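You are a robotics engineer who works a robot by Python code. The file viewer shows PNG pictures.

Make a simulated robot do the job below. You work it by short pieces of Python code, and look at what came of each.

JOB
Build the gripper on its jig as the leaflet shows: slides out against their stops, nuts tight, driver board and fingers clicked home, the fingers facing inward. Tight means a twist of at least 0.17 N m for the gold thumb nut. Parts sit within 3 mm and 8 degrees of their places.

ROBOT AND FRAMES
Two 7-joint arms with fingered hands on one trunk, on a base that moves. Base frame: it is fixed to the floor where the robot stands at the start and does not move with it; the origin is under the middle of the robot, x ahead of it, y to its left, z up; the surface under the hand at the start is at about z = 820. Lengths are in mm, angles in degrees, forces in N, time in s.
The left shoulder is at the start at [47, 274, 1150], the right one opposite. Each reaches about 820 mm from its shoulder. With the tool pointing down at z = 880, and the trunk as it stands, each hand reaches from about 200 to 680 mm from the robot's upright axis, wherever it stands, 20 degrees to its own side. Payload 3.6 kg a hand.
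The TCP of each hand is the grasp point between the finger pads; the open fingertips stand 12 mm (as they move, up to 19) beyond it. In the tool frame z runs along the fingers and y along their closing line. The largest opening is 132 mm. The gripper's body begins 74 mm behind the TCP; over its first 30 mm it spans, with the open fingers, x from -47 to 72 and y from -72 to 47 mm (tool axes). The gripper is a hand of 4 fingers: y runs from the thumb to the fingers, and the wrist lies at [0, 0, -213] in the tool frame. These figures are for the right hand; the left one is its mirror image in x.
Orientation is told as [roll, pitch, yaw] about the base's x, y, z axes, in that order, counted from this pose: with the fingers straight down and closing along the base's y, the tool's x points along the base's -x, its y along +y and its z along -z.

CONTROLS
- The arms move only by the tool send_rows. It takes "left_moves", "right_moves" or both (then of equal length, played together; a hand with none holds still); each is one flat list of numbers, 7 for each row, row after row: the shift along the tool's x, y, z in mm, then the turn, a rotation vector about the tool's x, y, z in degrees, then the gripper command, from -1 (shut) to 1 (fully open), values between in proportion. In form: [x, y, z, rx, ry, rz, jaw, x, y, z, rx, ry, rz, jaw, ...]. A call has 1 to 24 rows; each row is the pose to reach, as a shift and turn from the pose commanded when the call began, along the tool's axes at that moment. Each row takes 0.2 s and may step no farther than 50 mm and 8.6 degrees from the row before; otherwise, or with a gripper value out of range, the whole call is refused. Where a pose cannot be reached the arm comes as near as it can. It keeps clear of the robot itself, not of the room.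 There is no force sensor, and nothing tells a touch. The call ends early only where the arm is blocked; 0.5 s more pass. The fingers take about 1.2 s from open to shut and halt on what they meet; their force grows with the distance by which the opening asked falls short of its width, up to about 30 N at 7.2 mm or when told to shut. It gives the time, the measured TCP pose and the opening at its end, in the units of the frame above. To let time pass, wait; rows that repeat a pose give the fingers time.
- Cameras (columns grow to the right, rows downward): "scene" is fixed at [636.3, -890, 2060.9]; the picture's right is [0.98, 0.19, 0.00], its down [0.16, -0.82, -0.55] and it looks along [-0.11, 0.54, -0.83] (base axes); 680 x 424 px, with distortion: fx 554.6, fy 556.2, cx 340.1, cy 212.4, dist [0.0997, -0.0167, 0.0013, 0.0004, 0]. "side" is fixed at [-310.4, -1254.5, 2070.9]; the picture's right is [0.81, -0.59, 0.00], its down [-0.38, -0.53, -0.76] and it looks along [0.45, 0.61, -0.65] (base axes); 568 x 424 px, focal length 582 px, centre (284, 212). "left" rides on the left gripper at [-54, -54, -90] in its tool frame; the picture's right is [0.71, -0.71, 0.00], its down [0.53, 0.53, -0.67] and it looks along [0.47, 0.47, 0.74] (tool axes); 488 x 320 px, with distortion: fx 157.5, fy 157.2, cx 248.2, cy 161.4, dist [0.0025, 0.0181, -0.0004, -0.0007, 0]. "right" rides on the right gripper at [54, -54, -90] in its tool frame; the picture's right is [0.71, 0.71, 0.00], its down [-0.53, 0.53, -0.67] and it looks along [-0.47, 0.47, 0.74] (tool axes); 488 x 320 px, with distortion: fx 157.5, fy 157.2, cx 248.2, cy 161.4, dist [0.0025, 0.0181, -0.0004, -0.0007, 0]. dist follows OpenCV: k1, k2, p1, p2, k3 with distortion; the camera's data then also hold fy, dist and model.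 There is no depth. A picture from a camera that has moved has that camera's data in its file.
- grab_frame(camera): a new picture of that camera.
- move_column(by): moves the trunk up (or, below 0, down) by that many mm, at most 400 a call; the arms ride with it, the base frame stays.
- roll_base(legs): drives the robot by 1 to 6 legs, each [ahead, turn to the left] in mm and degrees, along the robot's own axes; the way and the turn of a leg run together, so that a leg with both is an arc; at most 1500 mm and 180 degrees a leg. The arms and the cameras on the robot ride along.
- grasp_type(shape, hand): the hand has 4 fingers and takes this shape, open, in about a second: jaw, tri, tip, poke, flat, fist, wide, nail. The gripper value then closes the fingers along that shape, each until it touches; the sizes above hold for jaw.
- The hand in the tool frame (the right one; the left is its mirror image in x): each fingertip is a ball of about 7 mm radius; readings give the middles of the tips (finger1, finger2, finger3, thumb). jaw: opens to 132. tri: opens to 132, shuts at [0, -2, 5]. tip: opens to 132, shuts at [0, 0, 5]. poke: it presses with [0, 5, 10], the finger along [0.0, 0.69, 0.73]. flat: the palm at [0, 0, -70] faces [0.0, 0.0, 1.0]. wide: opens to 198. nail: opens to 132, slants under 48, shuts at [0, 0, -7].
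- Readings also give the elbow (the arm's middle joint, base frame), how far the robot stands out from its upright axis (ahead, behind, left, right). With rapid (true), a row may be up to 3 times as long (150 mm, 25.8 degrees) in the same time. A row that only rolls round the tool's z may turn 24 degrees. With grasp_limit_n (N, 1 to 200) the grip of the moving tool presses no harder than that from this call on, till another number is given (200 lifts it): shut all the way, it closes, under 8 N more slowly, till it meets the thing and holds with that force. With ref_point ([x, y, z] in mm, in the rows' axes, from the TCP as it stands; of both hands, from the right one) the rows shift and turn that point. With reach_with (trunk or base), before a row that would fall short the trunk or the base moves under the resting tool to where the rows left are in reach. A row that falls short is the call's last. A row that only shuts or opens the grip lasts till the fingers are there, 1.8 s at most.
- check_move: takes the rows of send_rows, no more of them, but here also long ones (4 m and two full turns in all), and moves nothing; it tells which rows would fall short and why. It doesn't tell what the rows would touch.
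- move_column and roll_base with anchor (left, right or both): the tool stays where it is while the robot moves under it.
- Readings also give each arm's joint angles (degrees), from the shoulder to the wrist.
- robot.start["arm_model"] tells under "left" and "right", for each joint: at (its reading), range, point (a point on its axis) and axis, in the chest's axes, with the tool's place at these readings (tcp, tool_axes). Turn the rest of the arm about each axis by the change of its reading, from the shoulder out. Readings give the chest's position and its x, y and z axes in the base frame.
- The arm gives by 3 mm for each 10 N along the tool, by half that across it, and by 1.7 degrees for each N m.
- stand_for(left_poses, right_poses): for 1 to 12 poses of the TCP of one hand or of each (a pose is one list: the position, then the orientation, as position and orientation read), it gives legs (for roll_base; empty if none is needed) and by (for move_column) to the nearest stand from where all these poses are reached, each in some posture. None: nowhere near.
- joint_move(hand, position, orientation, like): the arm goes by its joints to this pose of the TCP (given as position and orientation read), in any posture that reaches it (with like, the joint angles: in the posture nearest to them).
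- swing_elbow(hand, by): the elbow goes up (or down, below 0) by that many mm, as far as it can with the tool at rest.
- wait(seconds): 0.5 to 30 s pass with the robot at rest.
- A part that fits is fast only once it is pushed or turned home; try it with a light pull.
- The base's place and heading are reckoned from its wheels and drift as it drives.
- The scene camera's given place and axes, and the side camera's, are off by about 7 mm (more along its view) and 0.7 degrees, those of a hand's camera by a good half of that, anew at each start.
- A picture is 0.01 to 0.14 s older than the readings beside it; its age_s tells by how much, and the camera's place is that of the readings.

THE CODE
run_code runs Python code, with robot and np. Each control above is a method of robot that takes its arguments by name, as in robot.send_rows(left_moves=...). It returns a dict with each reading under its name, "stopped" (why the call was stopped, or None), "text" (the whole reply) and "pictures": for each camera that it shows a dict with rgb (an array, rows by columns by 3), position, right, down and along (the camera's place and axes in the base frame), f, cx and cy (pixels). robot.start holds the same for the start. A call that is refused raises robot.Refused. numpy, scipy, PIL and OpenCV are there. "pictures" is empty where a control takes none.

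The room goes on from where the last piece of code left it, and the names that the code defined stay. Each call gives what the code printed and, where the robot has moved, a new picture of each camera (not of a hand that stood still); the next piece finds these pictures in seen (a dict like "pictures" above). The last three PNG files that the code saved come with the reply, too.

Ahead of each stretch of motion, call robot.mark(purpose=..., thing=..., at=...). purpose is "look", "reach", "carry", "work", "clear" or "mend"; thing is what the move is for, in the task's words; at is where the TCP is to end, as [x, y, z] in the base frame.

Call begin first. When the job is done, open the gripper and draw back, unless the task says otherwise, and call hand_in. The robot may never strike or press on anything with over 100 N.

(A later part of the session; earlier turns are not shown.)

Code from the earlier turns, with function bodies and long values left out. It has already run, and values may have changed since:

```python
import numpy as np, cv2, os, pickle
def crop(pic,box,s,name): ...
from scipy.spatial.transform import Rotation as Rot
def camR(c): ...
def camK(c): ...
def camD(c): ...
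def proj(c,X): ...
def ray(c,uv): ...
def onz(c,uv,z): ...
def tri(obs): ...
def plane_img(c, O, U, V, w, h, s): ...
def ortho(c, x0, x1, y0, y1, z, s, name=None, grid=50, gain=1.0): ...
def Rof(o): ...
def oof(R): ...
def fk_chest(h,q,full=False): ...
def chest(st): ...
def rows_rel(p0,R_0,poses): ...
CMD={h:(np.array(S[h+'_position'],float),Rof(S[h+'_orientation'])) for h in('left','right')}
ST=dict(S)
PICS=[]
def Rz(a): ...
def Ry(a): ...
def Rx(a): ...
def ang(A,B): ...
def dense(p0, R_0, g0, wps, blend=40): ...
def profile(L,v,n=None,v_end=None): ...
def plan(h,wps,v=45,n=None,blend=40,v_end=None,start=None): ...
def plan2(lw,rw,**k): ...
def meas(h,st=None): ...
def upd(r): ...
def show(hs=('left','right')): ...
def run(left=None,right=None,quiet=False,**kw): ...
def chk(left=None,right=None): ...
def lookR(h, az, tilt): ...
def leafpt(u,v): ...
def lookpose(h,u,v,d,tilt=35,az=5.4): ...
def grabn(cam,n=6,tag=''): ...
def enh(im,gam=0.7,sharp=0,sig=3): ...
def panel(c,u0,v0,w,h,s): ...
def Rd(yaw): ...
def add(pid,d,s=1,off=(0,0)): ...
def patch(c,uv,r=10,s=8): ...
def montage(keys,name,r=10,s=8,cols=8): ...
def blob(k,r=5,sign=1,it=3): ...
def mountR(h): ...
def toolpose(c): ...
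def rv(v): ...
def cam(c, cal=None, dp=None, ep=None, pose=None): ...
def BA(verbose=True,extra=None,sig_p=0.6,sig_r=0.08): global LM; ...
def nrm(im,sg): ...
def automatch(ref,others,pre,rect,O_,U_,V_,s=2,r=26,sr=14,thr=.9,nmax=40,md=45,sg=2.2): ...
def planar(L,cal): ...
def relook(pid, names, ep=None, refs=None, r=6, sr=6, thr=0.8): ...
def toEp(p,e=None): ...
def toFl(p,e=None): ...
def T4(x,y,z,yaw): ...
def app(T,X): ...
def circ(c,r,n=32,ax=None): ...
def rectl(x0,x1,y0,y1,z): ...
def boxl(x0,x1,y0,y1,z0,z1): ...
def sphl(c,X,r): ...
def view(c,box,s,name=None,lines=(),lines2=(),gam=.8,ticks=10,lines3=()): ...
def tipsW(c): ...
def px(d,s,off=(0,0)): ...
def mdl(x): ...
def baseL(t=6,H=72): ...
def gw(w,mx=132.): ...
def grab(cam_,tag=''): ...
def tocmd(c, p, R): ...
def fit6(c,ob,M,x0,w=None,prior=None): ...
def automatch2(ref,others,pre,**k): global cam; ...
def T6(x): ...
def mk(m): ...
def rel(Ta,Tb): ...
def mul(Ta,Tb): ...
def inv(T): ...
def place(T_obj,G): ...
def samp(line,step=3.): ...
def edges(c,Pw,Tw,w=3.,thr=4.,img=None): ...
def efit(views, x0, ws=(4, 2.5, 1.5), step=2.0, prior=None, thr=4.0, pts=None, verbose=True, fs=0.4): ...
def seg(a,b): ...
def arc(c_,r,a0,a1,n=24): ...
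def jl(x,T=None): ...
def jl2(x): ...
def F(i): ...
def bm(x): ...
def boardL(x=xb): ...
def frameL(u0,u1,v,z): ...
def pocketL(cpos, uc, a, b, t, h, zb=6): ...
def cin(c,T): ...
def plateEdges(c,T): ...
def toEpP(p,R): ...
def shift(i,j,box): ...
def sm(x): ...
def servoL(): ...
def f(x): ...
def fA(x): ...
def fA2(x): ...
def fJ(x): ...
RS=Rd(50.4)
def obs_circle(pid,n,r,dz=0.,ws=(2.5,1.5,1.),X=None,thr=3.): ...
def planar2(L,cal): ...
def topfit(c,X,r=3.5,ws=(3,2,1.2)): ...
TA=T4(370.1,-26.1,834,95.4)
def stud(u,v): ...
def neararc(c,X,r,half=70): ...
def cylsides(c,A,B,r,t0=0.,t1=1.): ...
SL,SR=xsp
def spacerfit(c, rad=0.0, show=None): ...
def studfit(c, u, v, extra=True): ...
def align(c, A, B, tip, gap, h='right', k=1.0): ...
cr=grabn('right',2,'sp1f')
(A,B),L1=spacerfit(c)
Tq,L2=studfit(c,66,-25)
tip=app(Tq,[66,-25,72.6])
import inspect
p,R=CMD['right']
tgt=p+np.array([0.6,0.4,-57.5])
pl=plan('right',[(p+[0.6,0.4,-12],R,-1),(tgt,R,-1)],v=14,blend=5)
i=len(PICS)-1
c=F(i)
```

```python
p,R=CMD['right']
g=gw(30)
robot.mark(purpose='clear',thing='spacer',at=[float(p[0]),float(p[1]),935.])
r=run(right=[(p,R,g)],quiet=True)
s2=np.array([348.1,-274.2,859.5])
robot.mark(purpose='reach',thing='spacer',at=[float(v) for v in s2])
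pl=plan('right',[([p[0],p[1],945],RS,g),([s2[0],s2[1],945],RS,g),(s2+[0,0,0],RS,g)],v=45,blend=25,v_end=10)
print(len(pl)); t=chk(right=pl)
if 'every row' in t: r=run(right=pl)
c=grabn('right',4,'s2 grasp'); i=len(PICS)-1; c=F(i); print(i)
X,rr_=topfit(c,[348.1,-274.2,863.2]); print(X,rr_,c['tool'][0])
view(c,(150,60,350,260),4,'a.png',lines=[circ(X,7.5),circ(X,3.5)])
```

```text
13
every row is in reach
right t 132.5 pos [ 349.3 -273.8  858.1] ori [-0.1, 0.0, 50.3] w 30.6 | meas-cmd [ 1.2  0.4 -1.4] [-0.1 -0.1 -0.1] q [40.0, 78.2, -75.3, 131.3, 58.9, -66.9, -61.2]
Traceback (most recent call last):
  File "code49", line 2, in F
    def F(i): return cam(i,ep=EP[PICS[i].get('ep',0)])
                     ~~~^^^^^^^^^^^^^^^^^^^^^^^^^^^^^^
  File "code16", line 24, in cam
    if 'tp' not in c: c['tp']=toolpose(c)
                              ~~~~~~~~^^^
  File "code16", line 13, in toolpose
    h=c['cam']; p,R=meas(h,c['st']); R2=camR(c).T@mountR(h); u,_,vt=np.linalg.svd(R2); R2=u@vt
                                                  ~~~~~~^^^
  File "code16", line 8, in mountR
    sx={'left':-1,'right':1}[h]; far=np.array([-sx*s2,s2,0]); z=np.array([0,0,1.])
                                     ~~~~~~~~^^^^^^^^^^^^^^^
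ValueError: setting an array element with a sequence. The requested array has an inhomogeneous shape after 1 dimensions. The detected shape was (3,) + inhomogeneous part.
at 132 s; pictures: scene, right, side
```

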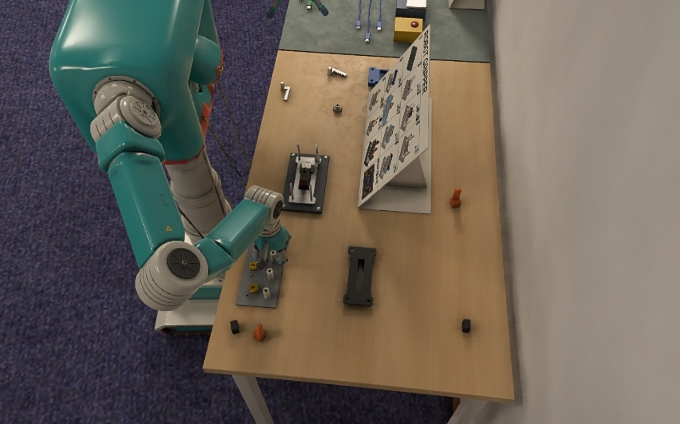

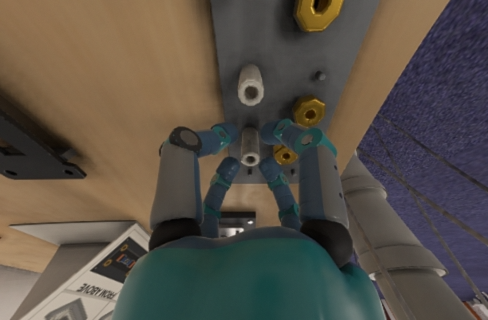

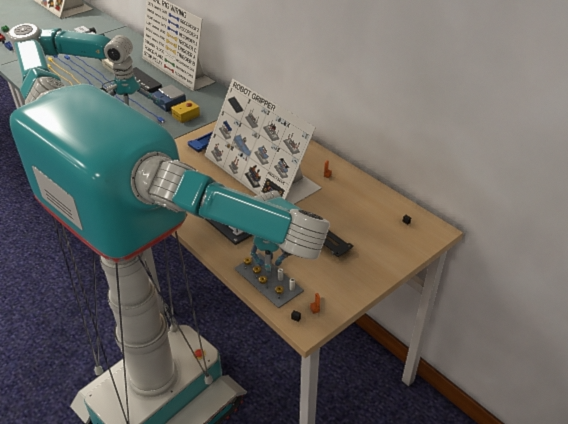

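```python
s2=np.sqrt(.5)
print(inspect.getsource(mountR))
i=len(PICS)-1; c=F(i); print(i)
X,rr_=topfit(c,[348.1,-274.2,863.2]); print(X,rr_,c['tool'][0])
X3,rr_=topfit(c,[352.6,-324.1,863.2]); print(X3,rr_)
view(c,(150,50,350,250),4,'a.png',lines=[circ(X,7.5),circ(X,3.5),circ(X3,3.5)])
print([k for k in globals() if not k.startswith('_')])
```

```text
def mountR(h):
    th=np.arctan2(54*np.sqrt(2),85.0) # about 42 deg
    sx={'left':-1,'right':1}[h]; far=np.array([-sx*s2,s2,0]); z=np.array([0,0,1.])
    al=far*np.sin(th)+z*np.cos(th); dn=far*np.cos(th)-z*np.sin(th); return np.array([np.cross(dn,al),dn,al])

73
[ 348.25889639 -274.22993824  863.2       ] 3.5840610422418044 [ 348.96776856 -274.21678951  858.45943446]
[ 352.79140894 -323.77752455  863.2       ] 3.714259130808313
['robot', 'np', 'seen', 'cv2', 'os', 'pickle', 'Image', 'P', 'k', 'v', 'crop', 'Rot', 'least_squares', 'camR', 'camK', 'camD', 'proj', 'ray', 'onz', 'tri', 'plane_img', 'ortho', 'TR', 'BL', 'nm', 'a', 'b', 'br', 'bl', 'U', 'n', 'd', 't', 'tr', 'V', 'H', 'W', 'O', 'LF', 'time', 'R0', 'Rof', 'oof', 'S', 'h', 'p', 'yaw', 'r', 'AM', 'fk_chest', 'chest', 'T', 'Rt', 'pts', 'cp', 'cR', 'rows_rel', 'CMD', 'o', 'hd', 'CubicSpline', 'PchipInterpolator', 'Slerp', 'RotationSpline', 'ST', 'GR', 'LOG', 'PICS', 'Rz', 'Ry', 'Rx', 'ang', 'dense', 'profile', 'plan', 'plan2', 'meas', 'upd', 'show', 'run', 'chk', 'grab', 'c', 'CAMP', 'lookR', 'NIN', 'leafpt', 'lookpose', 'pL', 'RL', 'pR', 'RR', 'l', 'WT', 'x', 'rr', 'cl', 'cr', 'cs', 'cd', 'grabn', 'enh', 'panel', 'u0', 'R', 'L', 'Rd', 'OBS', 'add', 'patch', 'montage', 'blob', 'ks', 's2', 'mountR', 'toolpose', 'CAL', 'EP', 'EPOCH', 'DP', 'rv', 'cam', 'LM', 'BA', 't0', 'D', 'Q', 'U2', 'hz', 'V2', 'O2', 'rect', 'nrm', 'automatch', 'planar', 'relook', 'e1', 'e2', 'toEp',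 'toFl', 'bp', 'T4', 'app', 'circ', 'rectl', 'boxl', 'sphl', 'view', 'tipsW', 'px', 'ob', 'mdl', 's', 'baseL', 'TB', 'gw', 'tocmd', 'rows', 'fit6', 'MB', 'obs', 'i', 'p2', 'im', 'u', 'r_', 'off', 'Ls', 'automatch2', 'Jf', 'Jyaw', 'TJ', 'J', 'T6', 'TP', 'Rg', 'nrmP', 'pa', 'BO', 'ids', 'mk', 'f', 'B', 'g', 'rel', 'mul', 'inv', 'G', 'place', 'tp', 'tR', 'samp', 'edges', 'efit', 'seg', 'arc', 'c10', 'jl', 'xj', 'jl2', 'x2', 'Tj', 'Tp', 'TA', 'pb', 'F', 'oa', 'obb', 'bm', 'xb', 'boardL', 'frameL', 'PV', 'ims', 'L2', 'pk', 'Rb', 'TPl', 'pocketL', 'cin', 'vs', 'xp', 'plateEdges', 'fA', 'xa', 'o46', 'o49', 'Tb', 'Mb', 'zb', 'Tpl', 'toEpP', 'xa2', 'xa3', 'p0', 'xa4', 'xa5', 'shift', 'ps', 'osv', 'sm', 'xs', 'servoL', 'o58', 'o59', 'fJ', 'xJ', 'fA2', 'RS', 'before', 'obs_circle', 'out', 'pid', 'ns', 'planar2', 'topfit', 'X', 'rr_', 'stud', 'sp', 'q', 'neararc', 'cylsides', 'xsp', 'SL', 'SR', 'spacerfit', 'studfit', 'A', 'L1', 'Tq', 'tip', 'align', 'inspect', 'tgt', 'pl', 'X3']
at 132 s; pictures: a.png
```

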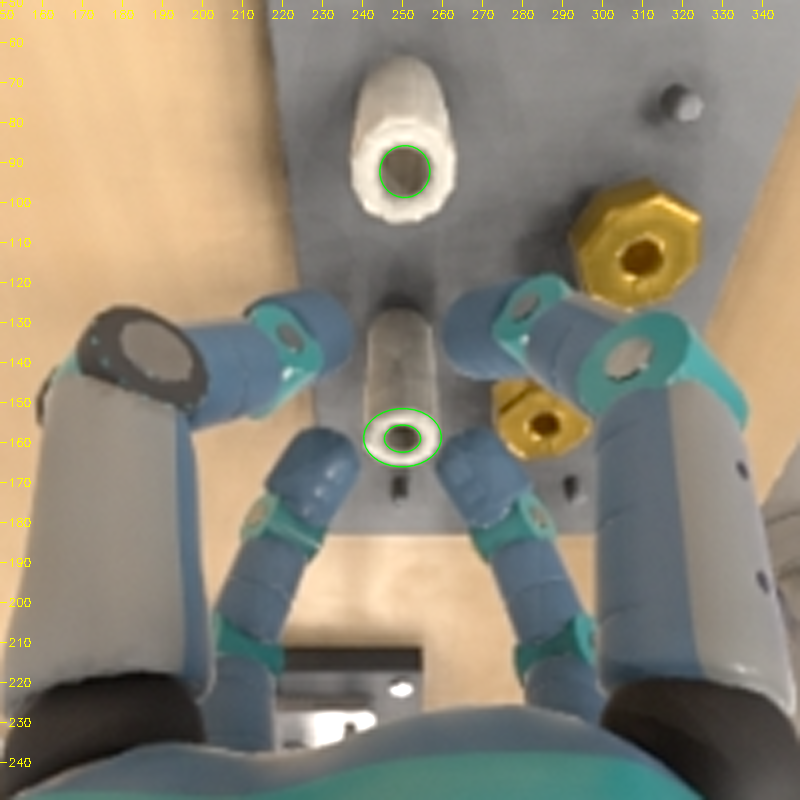

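```python
def pick_spacer(c,X,uv):
    p,R=CMD['right']; tp=c['tool'][0]
    p=p+np.array([X[0]-tp[0],X[1]-tp[1],0])*0.8
    robot.mark(purpose='reach',thing='spacer',at=[float(v) for v in p])
    run(right=[(p,R,-1),(p,R,-1)],grasp_limit_n=10,quiet=True); show(['right'])
    tip=stud(*uv); e=np.array([tip[0],tip[1],950.])
    robot.mark(purpose='carry',thing='spacer',at=[float(tip[0]),float(tip[1]),871.5])
    up=plan('right',[([p[0],p[1],p[2]+22],R,-1)],v=11)
    pl=up+plan('right',[([p[0],p[1],962],R,-1),([e[0],e[1],962],R,-1),(e,R,-1)],v=42,blend=25,v_end=6,start=up[-1])
    t=chk(right=pl)
    if 'every row' in t: run(right=pl)
def hover_fit(uv,name='a.png'):
    c=grabn('right',6,'spacer hover'); i=len(PICS)-1; c=F(i); print('pic',i)
    (A,B),L1=spacerfit(c)
    Tq,L2=studfit(c,*uv); tip=app(Tq,[uv[0],uv[1],72.6]); print('A',A.round(1),'B',B.round(1),'tip',tip.round(1),'model',stud(*uv).round(1))
    view(c,(170,60,330,220),6,name,lines=L1,lines2=L2+[circ(tip,2.2)])
    return c,A,B,tip
pick_spacer(c,X,(66,25))
c,A,B,tip=hover_fit((66,25))
```

```text
right t 134.0 pos [ 348.  -273.5  859.2] ori [-0.1, 0.0, 50.3] w 10.4 | meas-cmd [ 0.5  0.7 -0.3] [-0.1 -0.1 -0.1] q [40.0, 78.1, -75.3, 131.5, 58.8, -67.1, -60.9]
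every row is in reach
right t 137.7 pos [339.3  39.  949.5] ori [-0.1, 0.0, 50.3] w 10.0 | meas-cmd [ 0.3  1.7 -0.5] [-0.1 -0.1 -0.1] q [69.3, 23.8, -73.3, 110.7, 71.8, -92.9, -31.2]
pic 74
mid lat,rad 0.25 -1.45 | top lat -0.32 h 3.43 bottom lat 0.24 rad -0.92 top rad -1.45
efit [370.57, -26.35, 834.27, 95.56] n 166 / 214 med 0.13 rms 0.24 sd [0.15, 0.16, 0.3, 0.15]
A [339.6  37.1 952.9] B [339.   37.6 916.8] tip [339.3  36.9 906.9] model [339.   37.3 906.6]
at 138 s; pictures: scene, right, side, a.png
```

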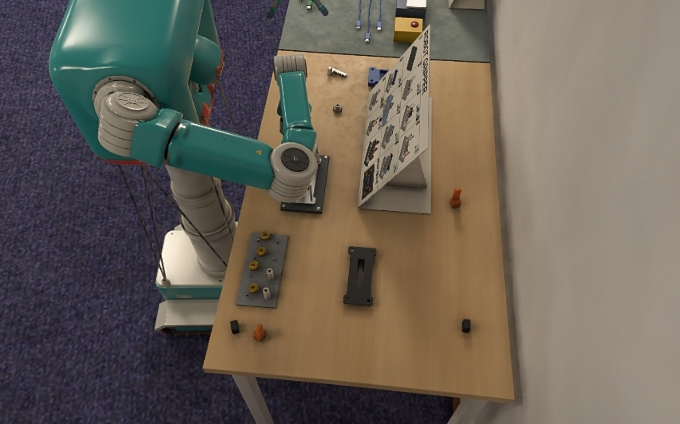

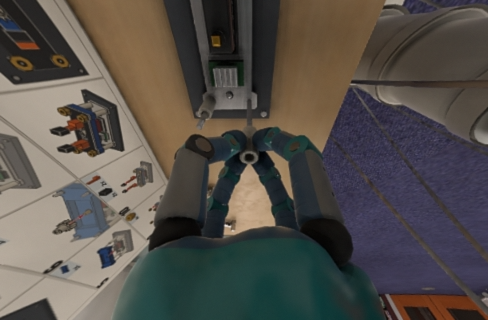

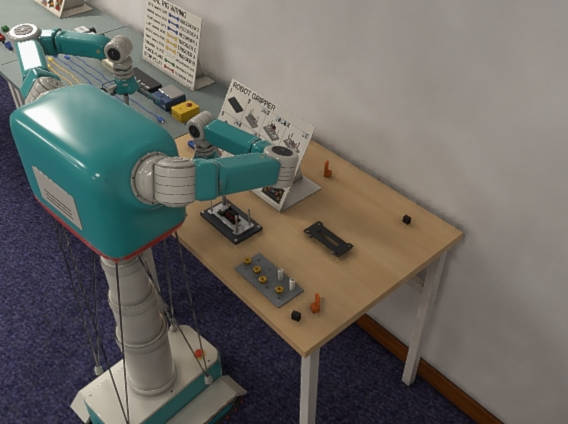

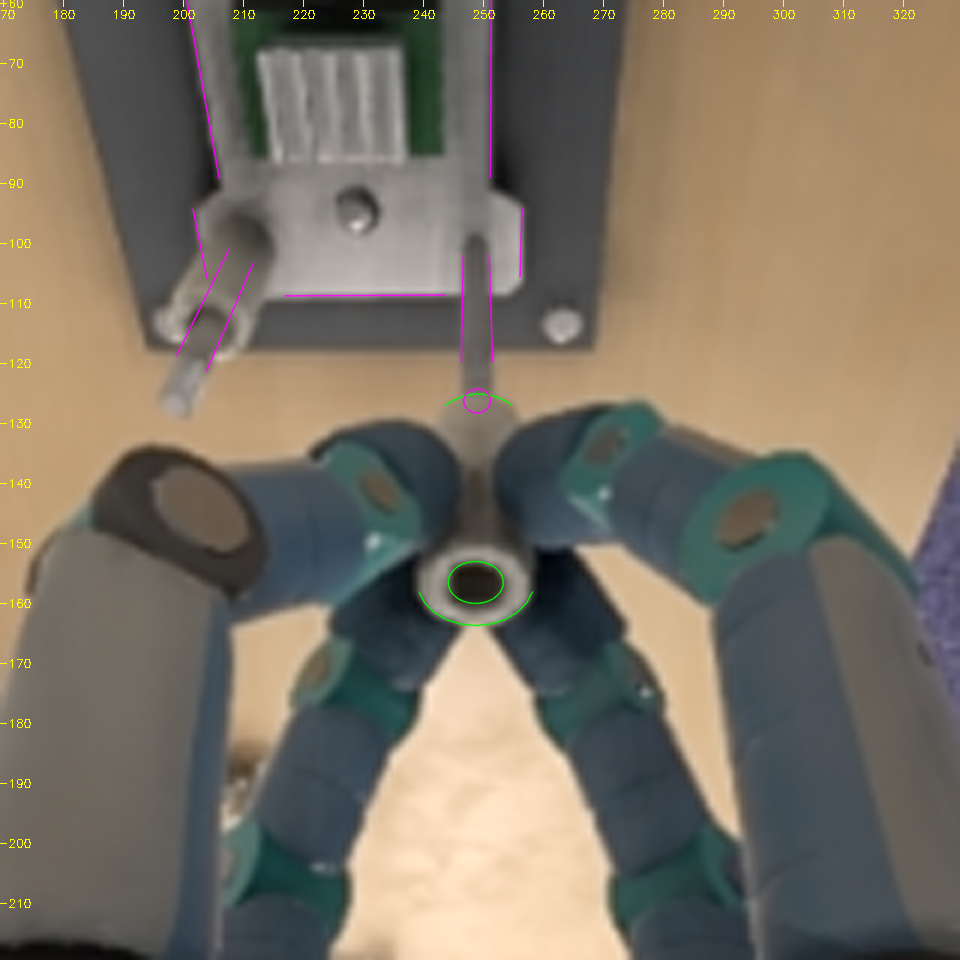

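```python
def start_spacer(c,A,B,tip,depth=9):
    p,R=align(c,A,B,tip,3.,k=.7); print('cmd change',(p-CMD['right'][0]).round(1),oof(R))
    rows=[((p+CMD['right'][0])/2*[0,0,1]+p*[1,1,0],R,-1),(p,R,-1),(p-[0,0,3],R,-1),(p-[0,0,7],R,-1),(p-[0,0,3+depth],R,-1)]
    run(right=rows)
    c2=grabn('right',4,'spacer started'); c2=F(len(PICS)-1)
    (A2,B2),L1=spacerfit(c2); print('A',A2.round(1),'B',B2.round(1))
    view(c2,(190,90,310,210),6,'a.png',lines=L1,lines2=[circ(tip,2.2)])
    return c2,A2,B2
c2,A2,B2=start_spacer(c,A,B,tip)
```

```text
cmd change [-0.1 -0.4 -6.9] [-8.25215030e-01  1.64299465e-02  5.03998817e+01]
right t 139.2 pos [338.7  37.8 931.5] ori [-0.6, -0.2, 50.2] w 10.2 | meas-cmd [-0.2  0.9  0.4] [ 0.3  0.  -0.2] q [68.0, 23.2, -75.3, 109.9, 69.3, -91.7, -31.4]
mid lat,rad 0.25 -1.45 | top lat -0.26 h 3.39 bottom lat 3.65 rad -0.65 top rad -1.50
A [338.3  35.2 935.1] B [334.7  35.6 899. ]
at 139 s; pictures: scene, right, side, a.png
```

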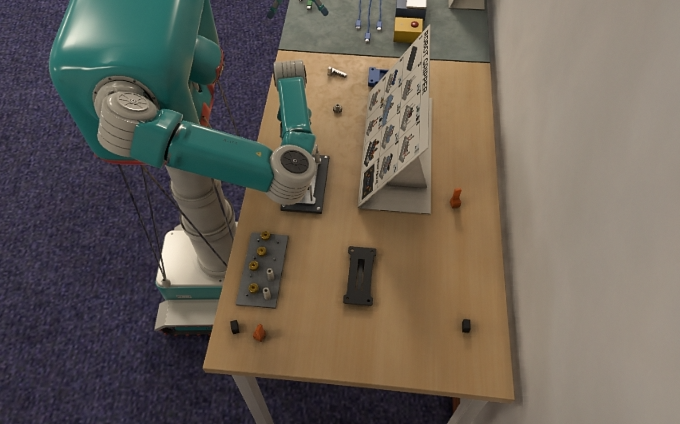

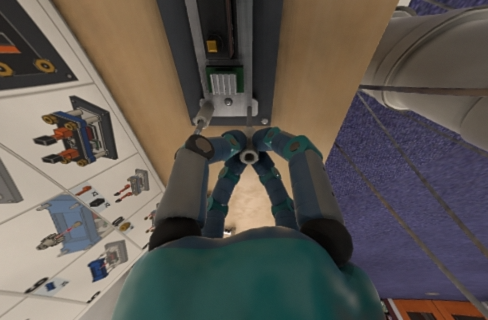

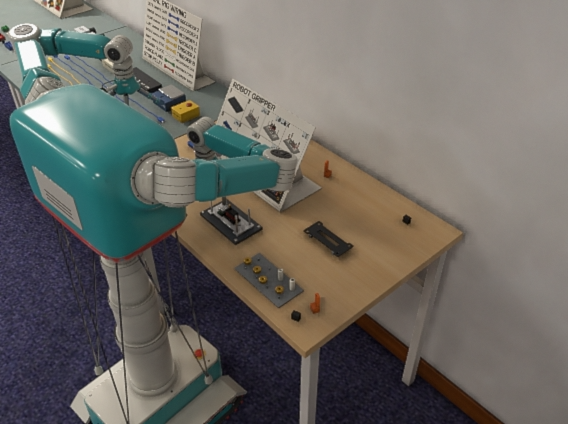

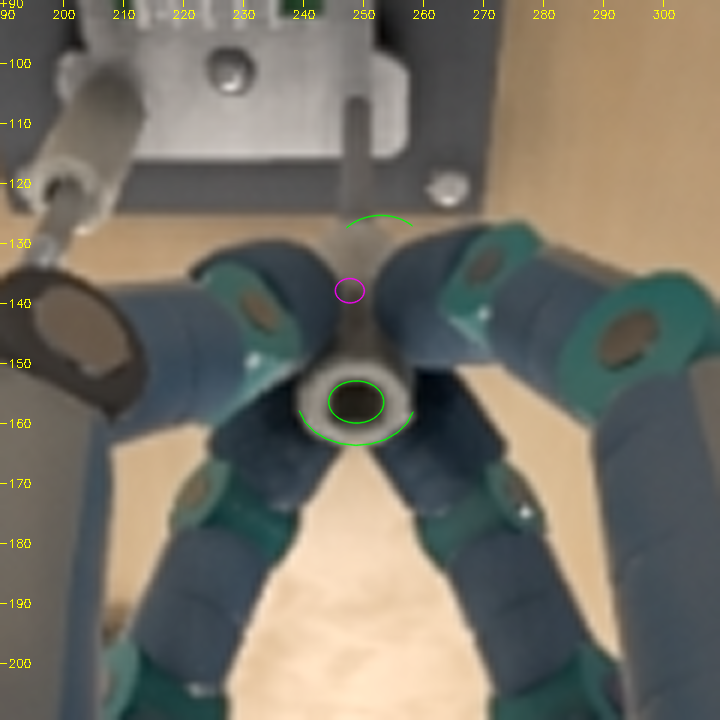

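```python
def finish_spacer(hgt,dxy=(0,0)):
    p,R=CMD['right']; tgt=np.array([p[0]+dxy[0],p[1]+dxy[1],840+SL-hgt+0.2])
    run(right=plan('right',[(p+[dxy[0],dxy[1],-12],R,-1),(tgt,R,-1)],v=14,blend=5))
    robot.mark(purpose='clear',thing='spacer',at=[float(tgt[0]),float(tgt[1]),945.])
    run(right=[(tgt,R,gw(30))],quiet=True)
def reach_spacer(xy):
    p,R=CMD['right']; g=gw(30); e=np.array([xy[0],xy[1],859.8])
    robot.mark(purpose='reach',thing='spacer',at=[float(v) for v in e])
    pl=plan('right',[([p[0],p[1],945],RS,g),([e[0],e[1],945],RS,g),(e,RS,g)],v=45,blend=25,v_end=10)
    t=chk(right=pl)
    if 'every row' in t: run(right=pl)
    c=grabn('right',4,'spacer grasp'); i=len(PICS)-1; c=F(i)
    X,r_=topfit(c,[xy[0],xy[1],863.2]); print(i,X,r_,c['tool'][0])
    view(c,(150,60,350,260),4,'a.png',lines=[circ(X,7.5),circ(X,3.5)]); return c,X
finish_spacer(3.4,(0.3,0.3))
c,X=reach_spacer((352.3,-324.0))
```

```text
right t 140.9 pos [339.4  36.9 872.5] ori [-0.7, -0.3, 50.2] w 10.2 | meas-cmd [ 0.2 -0.3 -0.4] [ 0.3 -0.1 -0.2] q [63.4, 21.6, -80.5, 104.8, 62.9, -86.3, -33.9]
every row is in reach
right t 145.4 pos [ 351.9 -323.8  857.7] ori [0.0, 0.1, 50.4] w 29.9 | meas-cmd [-0.4  0.2 -2.1] [-0.1  0.1  0. ] q [38.0, 85.8, -76.7, 128.9, 61.3, -59.2, -69.5]
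76 [ 352.18945131 -324.33700118  863.2       ] 4.125331267344572 [ 351.88570534 -324.72469469  857.8740722 ]
at 145 s; pictures: scene, right, side, a.png
```

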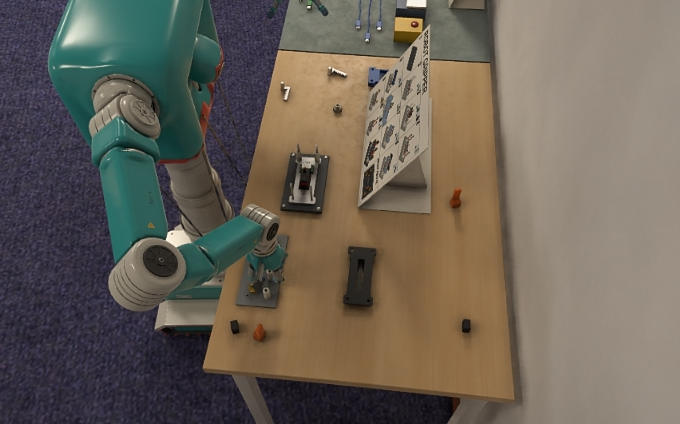

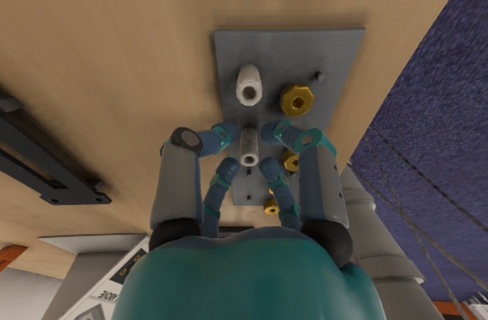

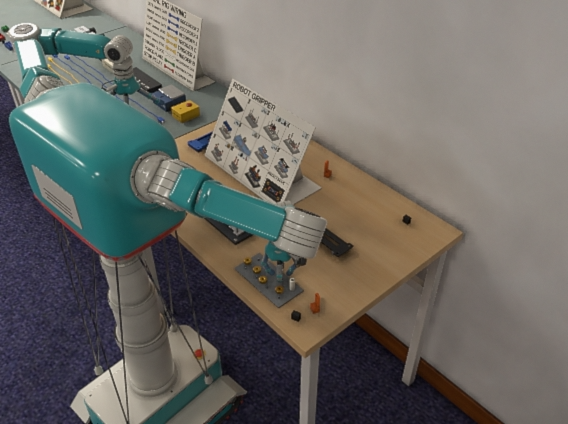

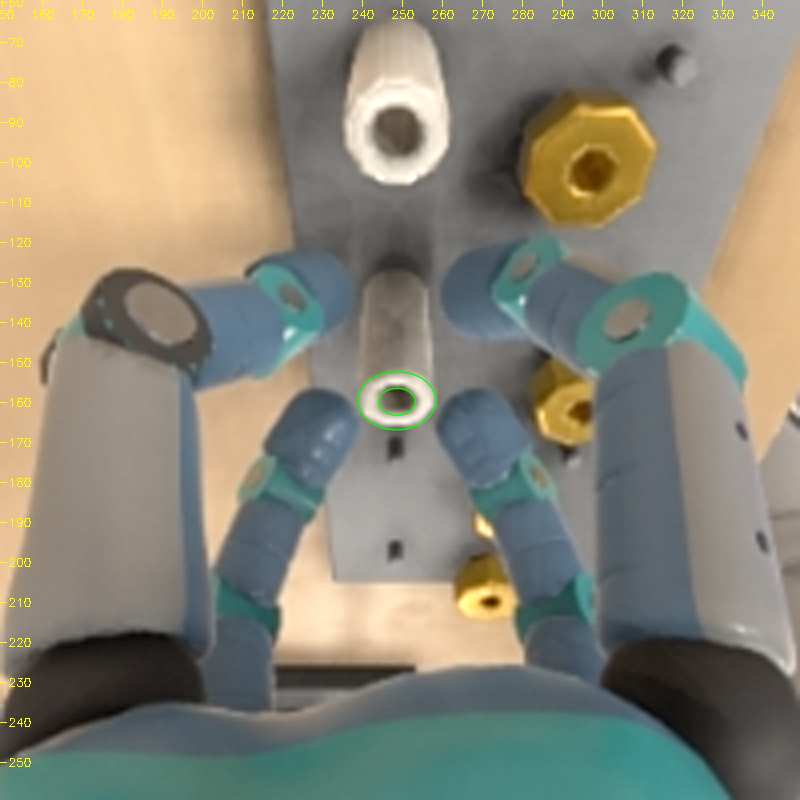

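```python
pick_spacer(c,X,(-66,-25))
c,A,B,tip=hover_fit((-66,-25))
```

```text
right t 146.9 pos [ 351.9 -323.9  857.9] ori [0.1, -0.1, 50.3] w 10.6 | meas-cmd [-0.6 -0.2 -1.9] [ 0.1  0.  -0.1] q [38.1, 85.9, -76.7, 128.9, 61.3, -59.3, -69.4]
every row is in reach
right t 150.2 pos [401.1 -88.3 949.7] ori [0.1, 0.0, 50.3] w 9.9 | meas-cmd [-0.1  1.2 -0.3] [ 0.1  0.1 -0.1] q [64.9, 48.5, -72.1, 119.5, 74.8, -86.8, -46.2]
pic 77
mid lat,rad -0.18 1.66 | top lat -0.00 h 6.16 bottom lat -0.41 rad 0.96 top rad 1.74
efit [371.56, -26.71, 834.56, 94.87] n 210 / 214 med 0.24 rms 0.32 sd [0.3, 0.14, 0.42, 0.27]
A [400.2 -86.1 956.4] B [400.7 -86.8 920.3] tip [402.1 -90.4 907.2] model [401.2 -89.5 906.6]
at 150 s; pictures: scene, right, side, a.png
```

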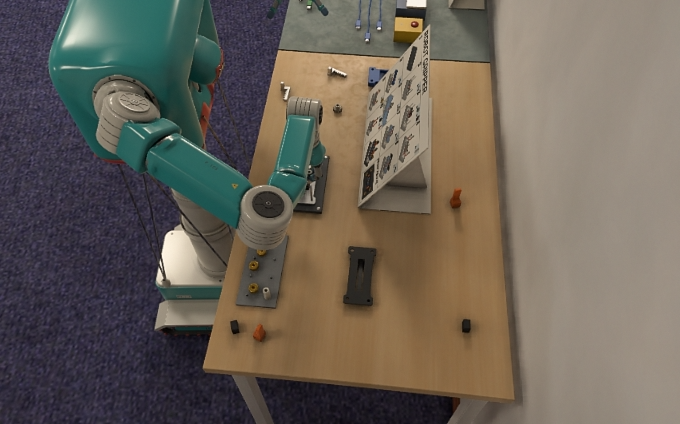

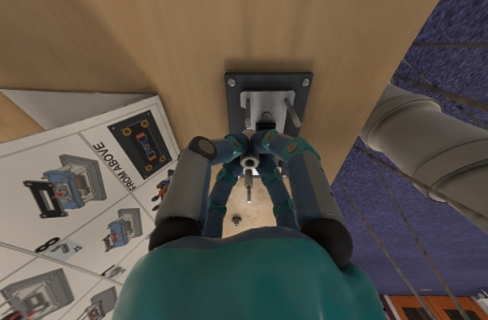

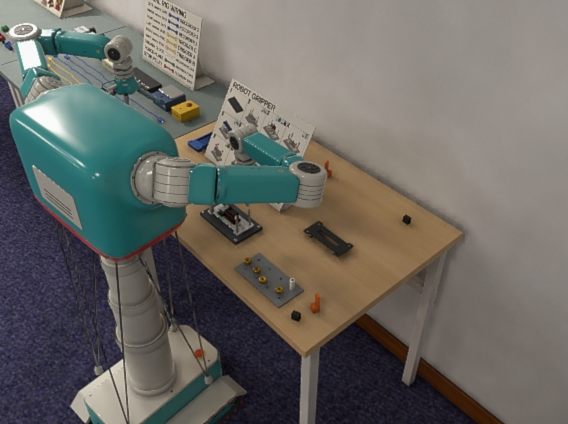

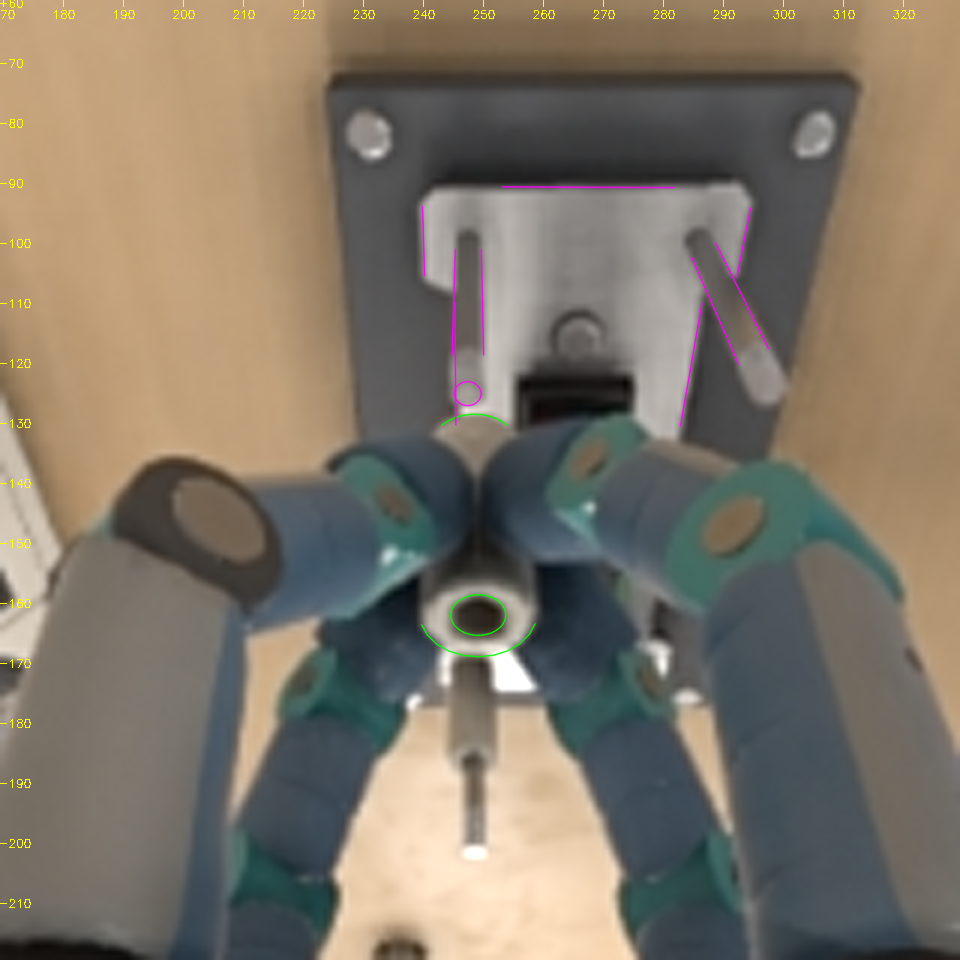

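```python
p,R=align(c,A+[0,.3,0],B+[0,.3,0],tip,4.,k=.7); print((p-CMD['right'][0]).round(1),oof(R))
run(right=[((p+CMD['right'][0])/2*[0,0,1]+p*[1,1,0],R,-1),(p,R,-1)])
c,A,B,tip=hover_fit((-66,-25))
```

```text
[ 1.7 -4.2 -9.2] [ 0.89660406 -0.29956323 50.39765606]
right t 151.1 pos [401.5 -94.5 941.4] ori [0.7, -0.4, 50.3] w 10.2 | meas-cmd [-1.4 -0.8  0.6] [-0.  -0.2 -0.1] q [63.3, 49.6, -72.3, 119.5, 73.8, -85.0, -47.7]
pic 78
mid lat,rad -0.18 1.66 | top lat 0.13 h 5.99 bottom lat -0.59 rad 1.14 top rad 1.72
efit [371.63, -27.22, 835.24, 94.89] n 198 / 214 med 0.13 rms 0.24 sd [0.3, 0.15, 0.41, 0.26]
A [401.6 -92.6 947.3] B [402.3 -92.6 911.2] tip [402.2 -90.8 907.8] model [401.2 -89.5 906.6]
at 151 s; pictures: scene, right, side, a.png
```

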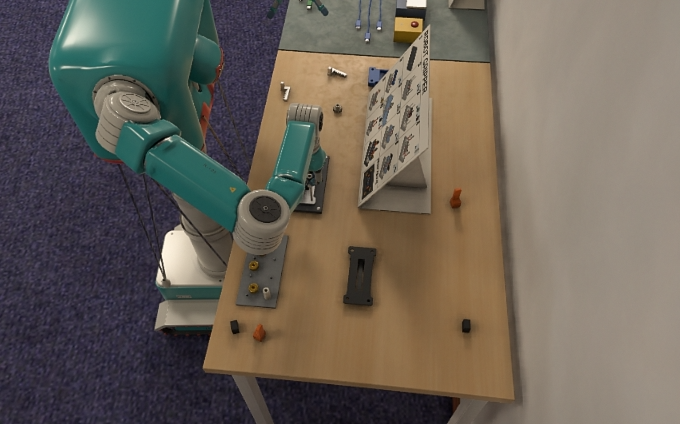

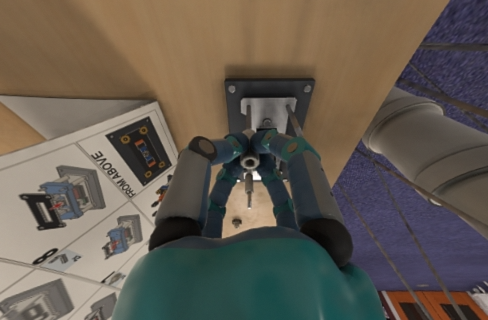

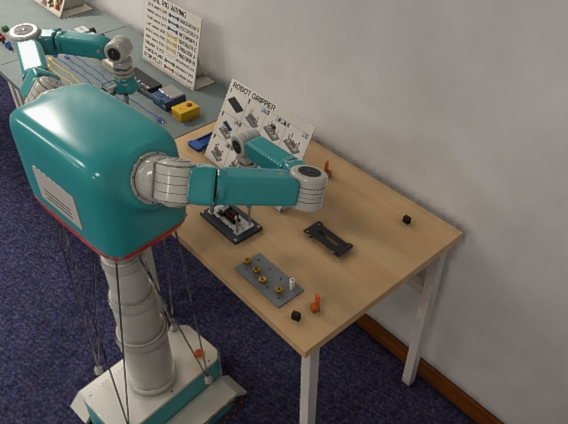

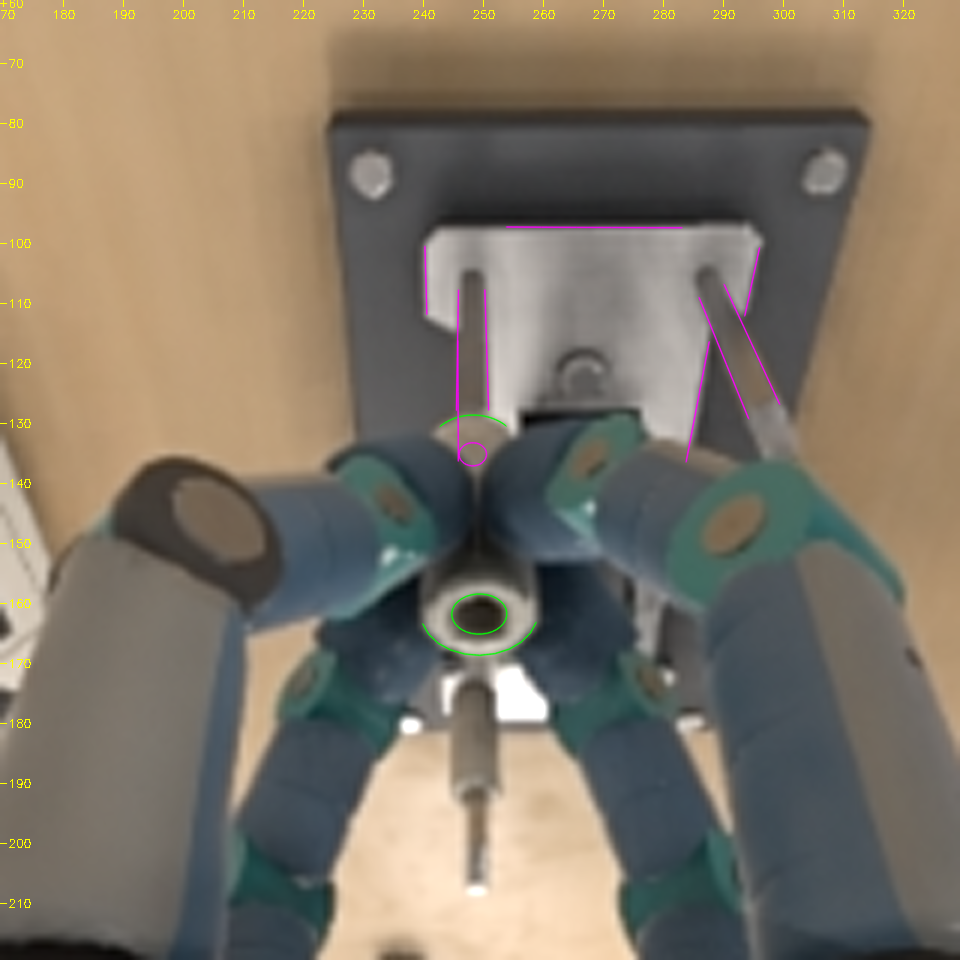

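```python
def start2(dxy,gap,depth=9):
    p,R=CMD['right']; p=p+[dxy[0],dxy[1],0]
    run(right=[(p,R,-1),(p-[0,0,gap*.5],R,-1),(p-[0,0,gap],R,-1),(p-[0,0,gap+4],R,-1),(p-[0,0,gap+depth],R,-1)])
    c2=grabn('right',4,'spacer started'); c2=F(len(PICS)-1)
    (A2,B2),L1=spacerfit(c2); print('A',A2.round(1),'B',B2.round(1))
    view(c2,(190,90,310,210),6,'a.png',lines=L1,lines2=[circ(tip,2.2)])
start2((-0.3,1.2),3.5)
```

```text
right t 152.6 pos [400.4 -93.4 928.5] ori [0.7, -0.5, 50.3] w 11.7 | meas-cmd [-2.2 -0.9  0.2] [ 0.  -0.3 -0.1] q [62.2, 48.8, -73.3, 118.5, 72.0, -84.1, -47.9]
mid lat,rad 0.53 1.73 | top lat 0.32 h 5.87 bottom lat -1.06 rad 1.81 top rad 1.78
A [400.4 -91.2 934.2] B [401.7 -90.6 898.1]
at 153 s; pictures: scene, right, side, a.png
```

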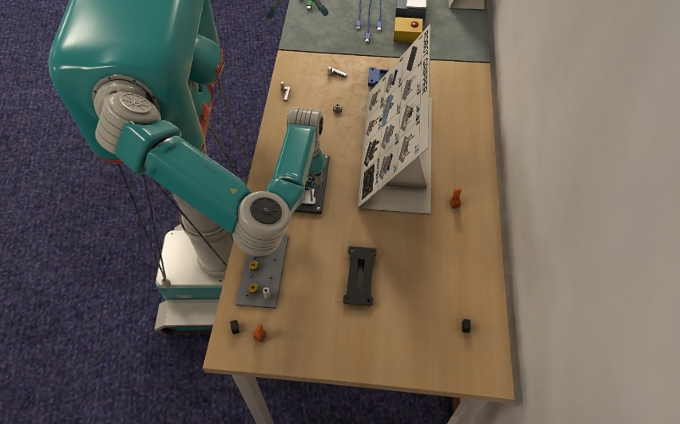

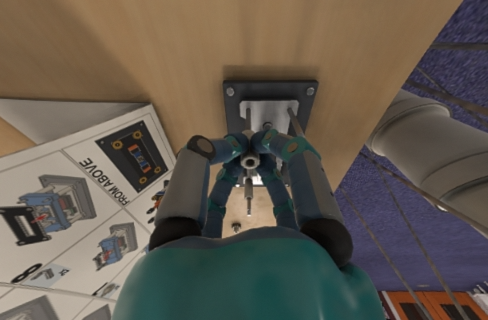

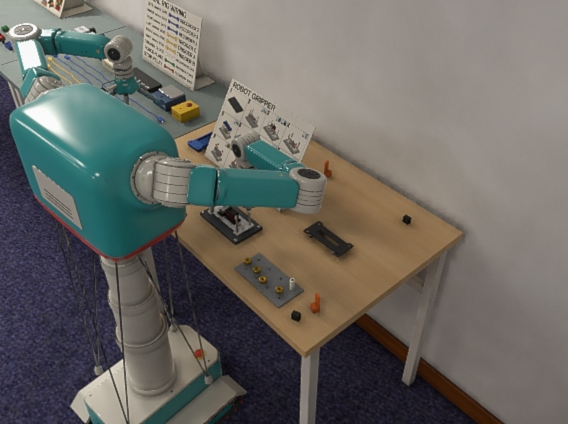

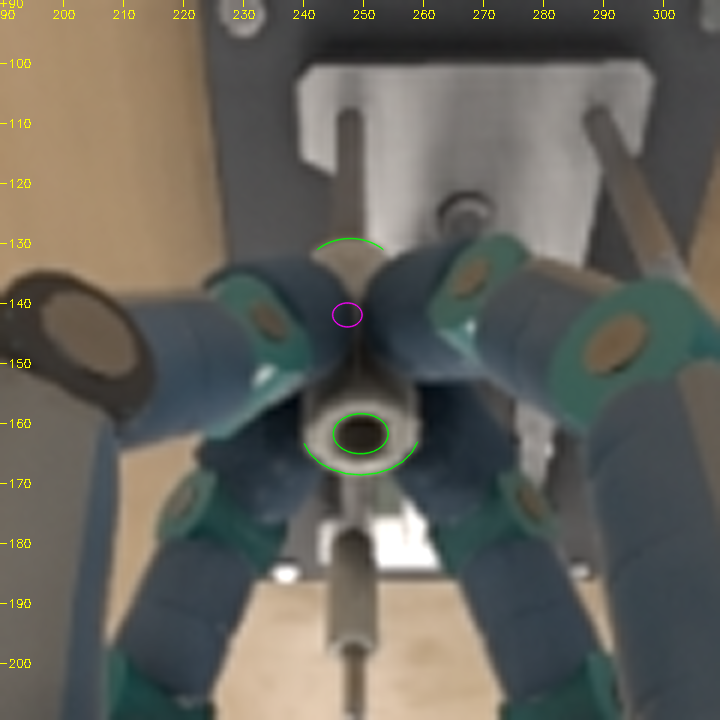

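```python
finish_spacer(5.9,(1.0,0.5))
c,X=reach_spacer((357.1,-374.0))
```

```text
right t 154.3 pos [402.8 -91.8 870.1] ori [0.7, -0.5, 50.4] w 11.5 | meas-cmd [-0.8  0.2 -0.3] [ 0.  -0.3  0. ] q [57.4, 45.7, -77.2, 112.9, 65.3, -79.4, -50.1]
every row is in reach
right t 158.2 pos [ 357.8 -372.7  859.1] ori [0.0, 0.0, 50.3] w 31.5 | meas-cmd [ 0.7  1.3 -0.7] [ 0.   0.  -0.1] q [36.6, 92.6, -77.7, 125.3, 66.2, -52.4, -79.2]
80 [ 356.52306259 -374.15691879  863.2       ] 3.5815473626930148 [ 357.59605892 -373.08435331  859.19615917]
at 158 s; pictures: scene, right, side, a.png
```

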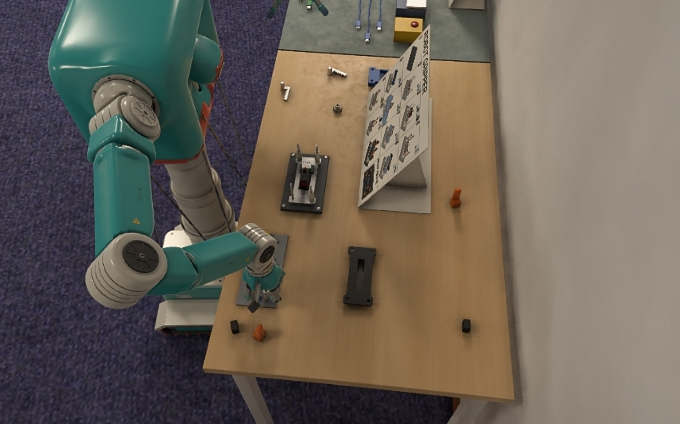

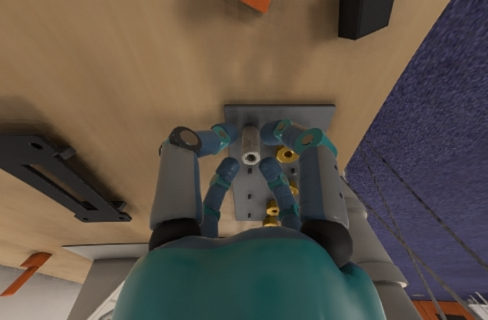

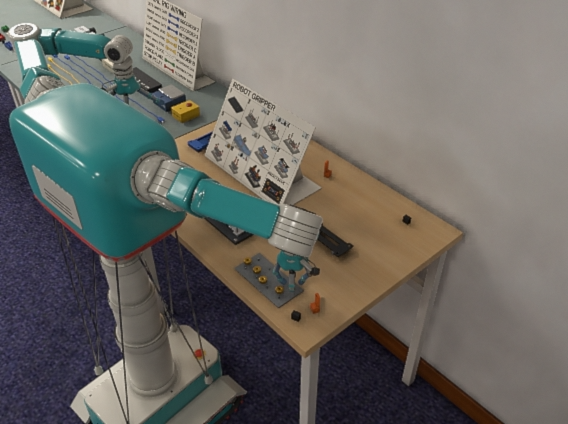

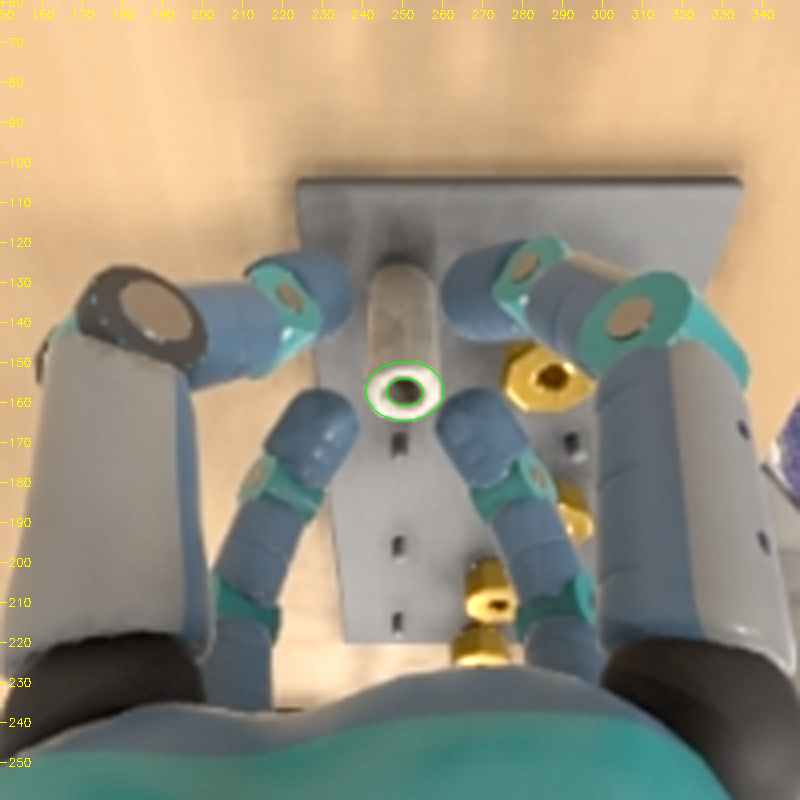

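```python
pick_spacer(c,X,(-66,25))
c,A,B,tip=hover_fit((-66,25))
```

```text
right t 159.1 pos [ 357.2 -373.9  860.5] ori [0.0, 0.0, 50.3] w 15.0 | meas-cmd [1.  1.  0.7] [ 0.   0.  -0.1] q [36.4, 92.9, -77.7, 125.5, 66.1, -52.2, -79.2]
every row is in reach
right t 162.6 pos [350.3 -95.3 949.1] ori [0.1, 0.0, 50.4] w 13.6 | meas-cmd [-1.1 -1.1 -0.9] [0.1 0.1 0. ] q [63.1, 49.2, -72.7, 129.8, 72.5, -88.8, -37.3]
pic 81
mid lat,rad -0.39 -2.02 | top lat -0.50 h 4.81 bottom lat 0.13 rad -0.92 top rad -2.03
efit [368.6, -26.94, 834.79, 96.35] n 164 / 214 med 0.13 rms 0.27 sd [0.26, 0.19, 0.48, 0.24]
A [350.7 -97.7 954.1] B [349.9 -96.7 918. ] tip [351.1 -95.3 907.4] model [351.4 -94.2 906.6]
at 163 s; pictures: scene, right, side, a.png
```

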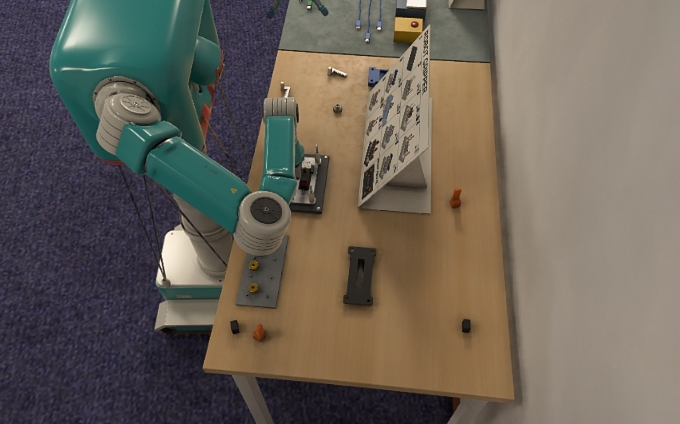

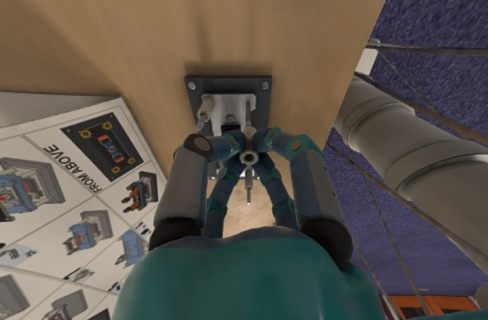

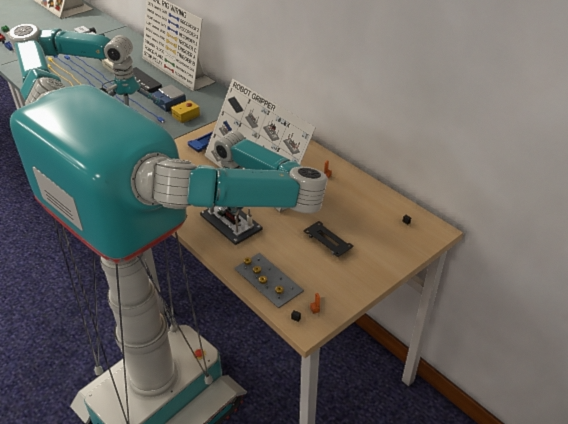

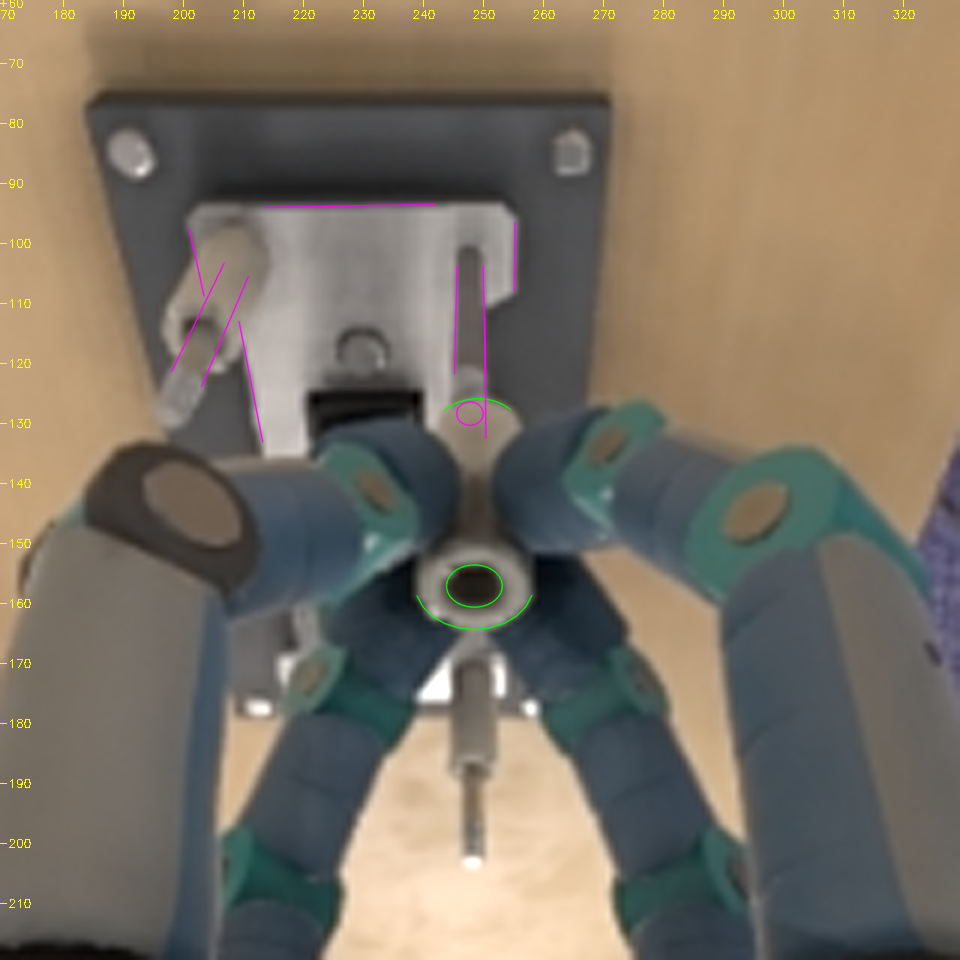

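```python
p,R=align(c,A,B,tip,3.5,k=.6); d=p-CMD['right'][0]; p=CMD['right'][0]+d*[.8,.75,1]; print((p-CMD['right'][0]).round(1),oof(R))
run(right=[((p+CMD['right'][0])/2*[0,0,1]+p*[1,1,0],R,-1),(p,R,-1)])
c,A,B,tip=hover_fit((-66,25))
```

```text
[ 0.6  1.4 -7.1] [-1.1879228   0.31368124 50.39674807]
right t 163.5 pos [351.6 -93.2 942.6] ori [-1.0, 0.4, 50.4] w 13.5 | meas-cmd [-0.4 -0.5 -0.3] [0.1 0.2 0. ] q [63.1, 48.0, -73.7, 129.2, 71.1, -89.3, -36.7]
pic 82
mid lat,rad 0.49 -0.99 | top lat -0.15 h 3.77 bottom lat 0.11 rad -0.76 top rad -0.98
efit [370.18, -27.14, 834.52, 96.06] n 167 / 214 med 0.14 rms 0.26 sd [0.25, 0.18, 0.44, 0.24]
A [351.6 -95.  946.4] B [351.7 -95.3 910.3] tip [352.3 -95.4 907.1] model [351.4 -94.2 906.6]
at 163 s; pictures: scene, right, side, a.png
```

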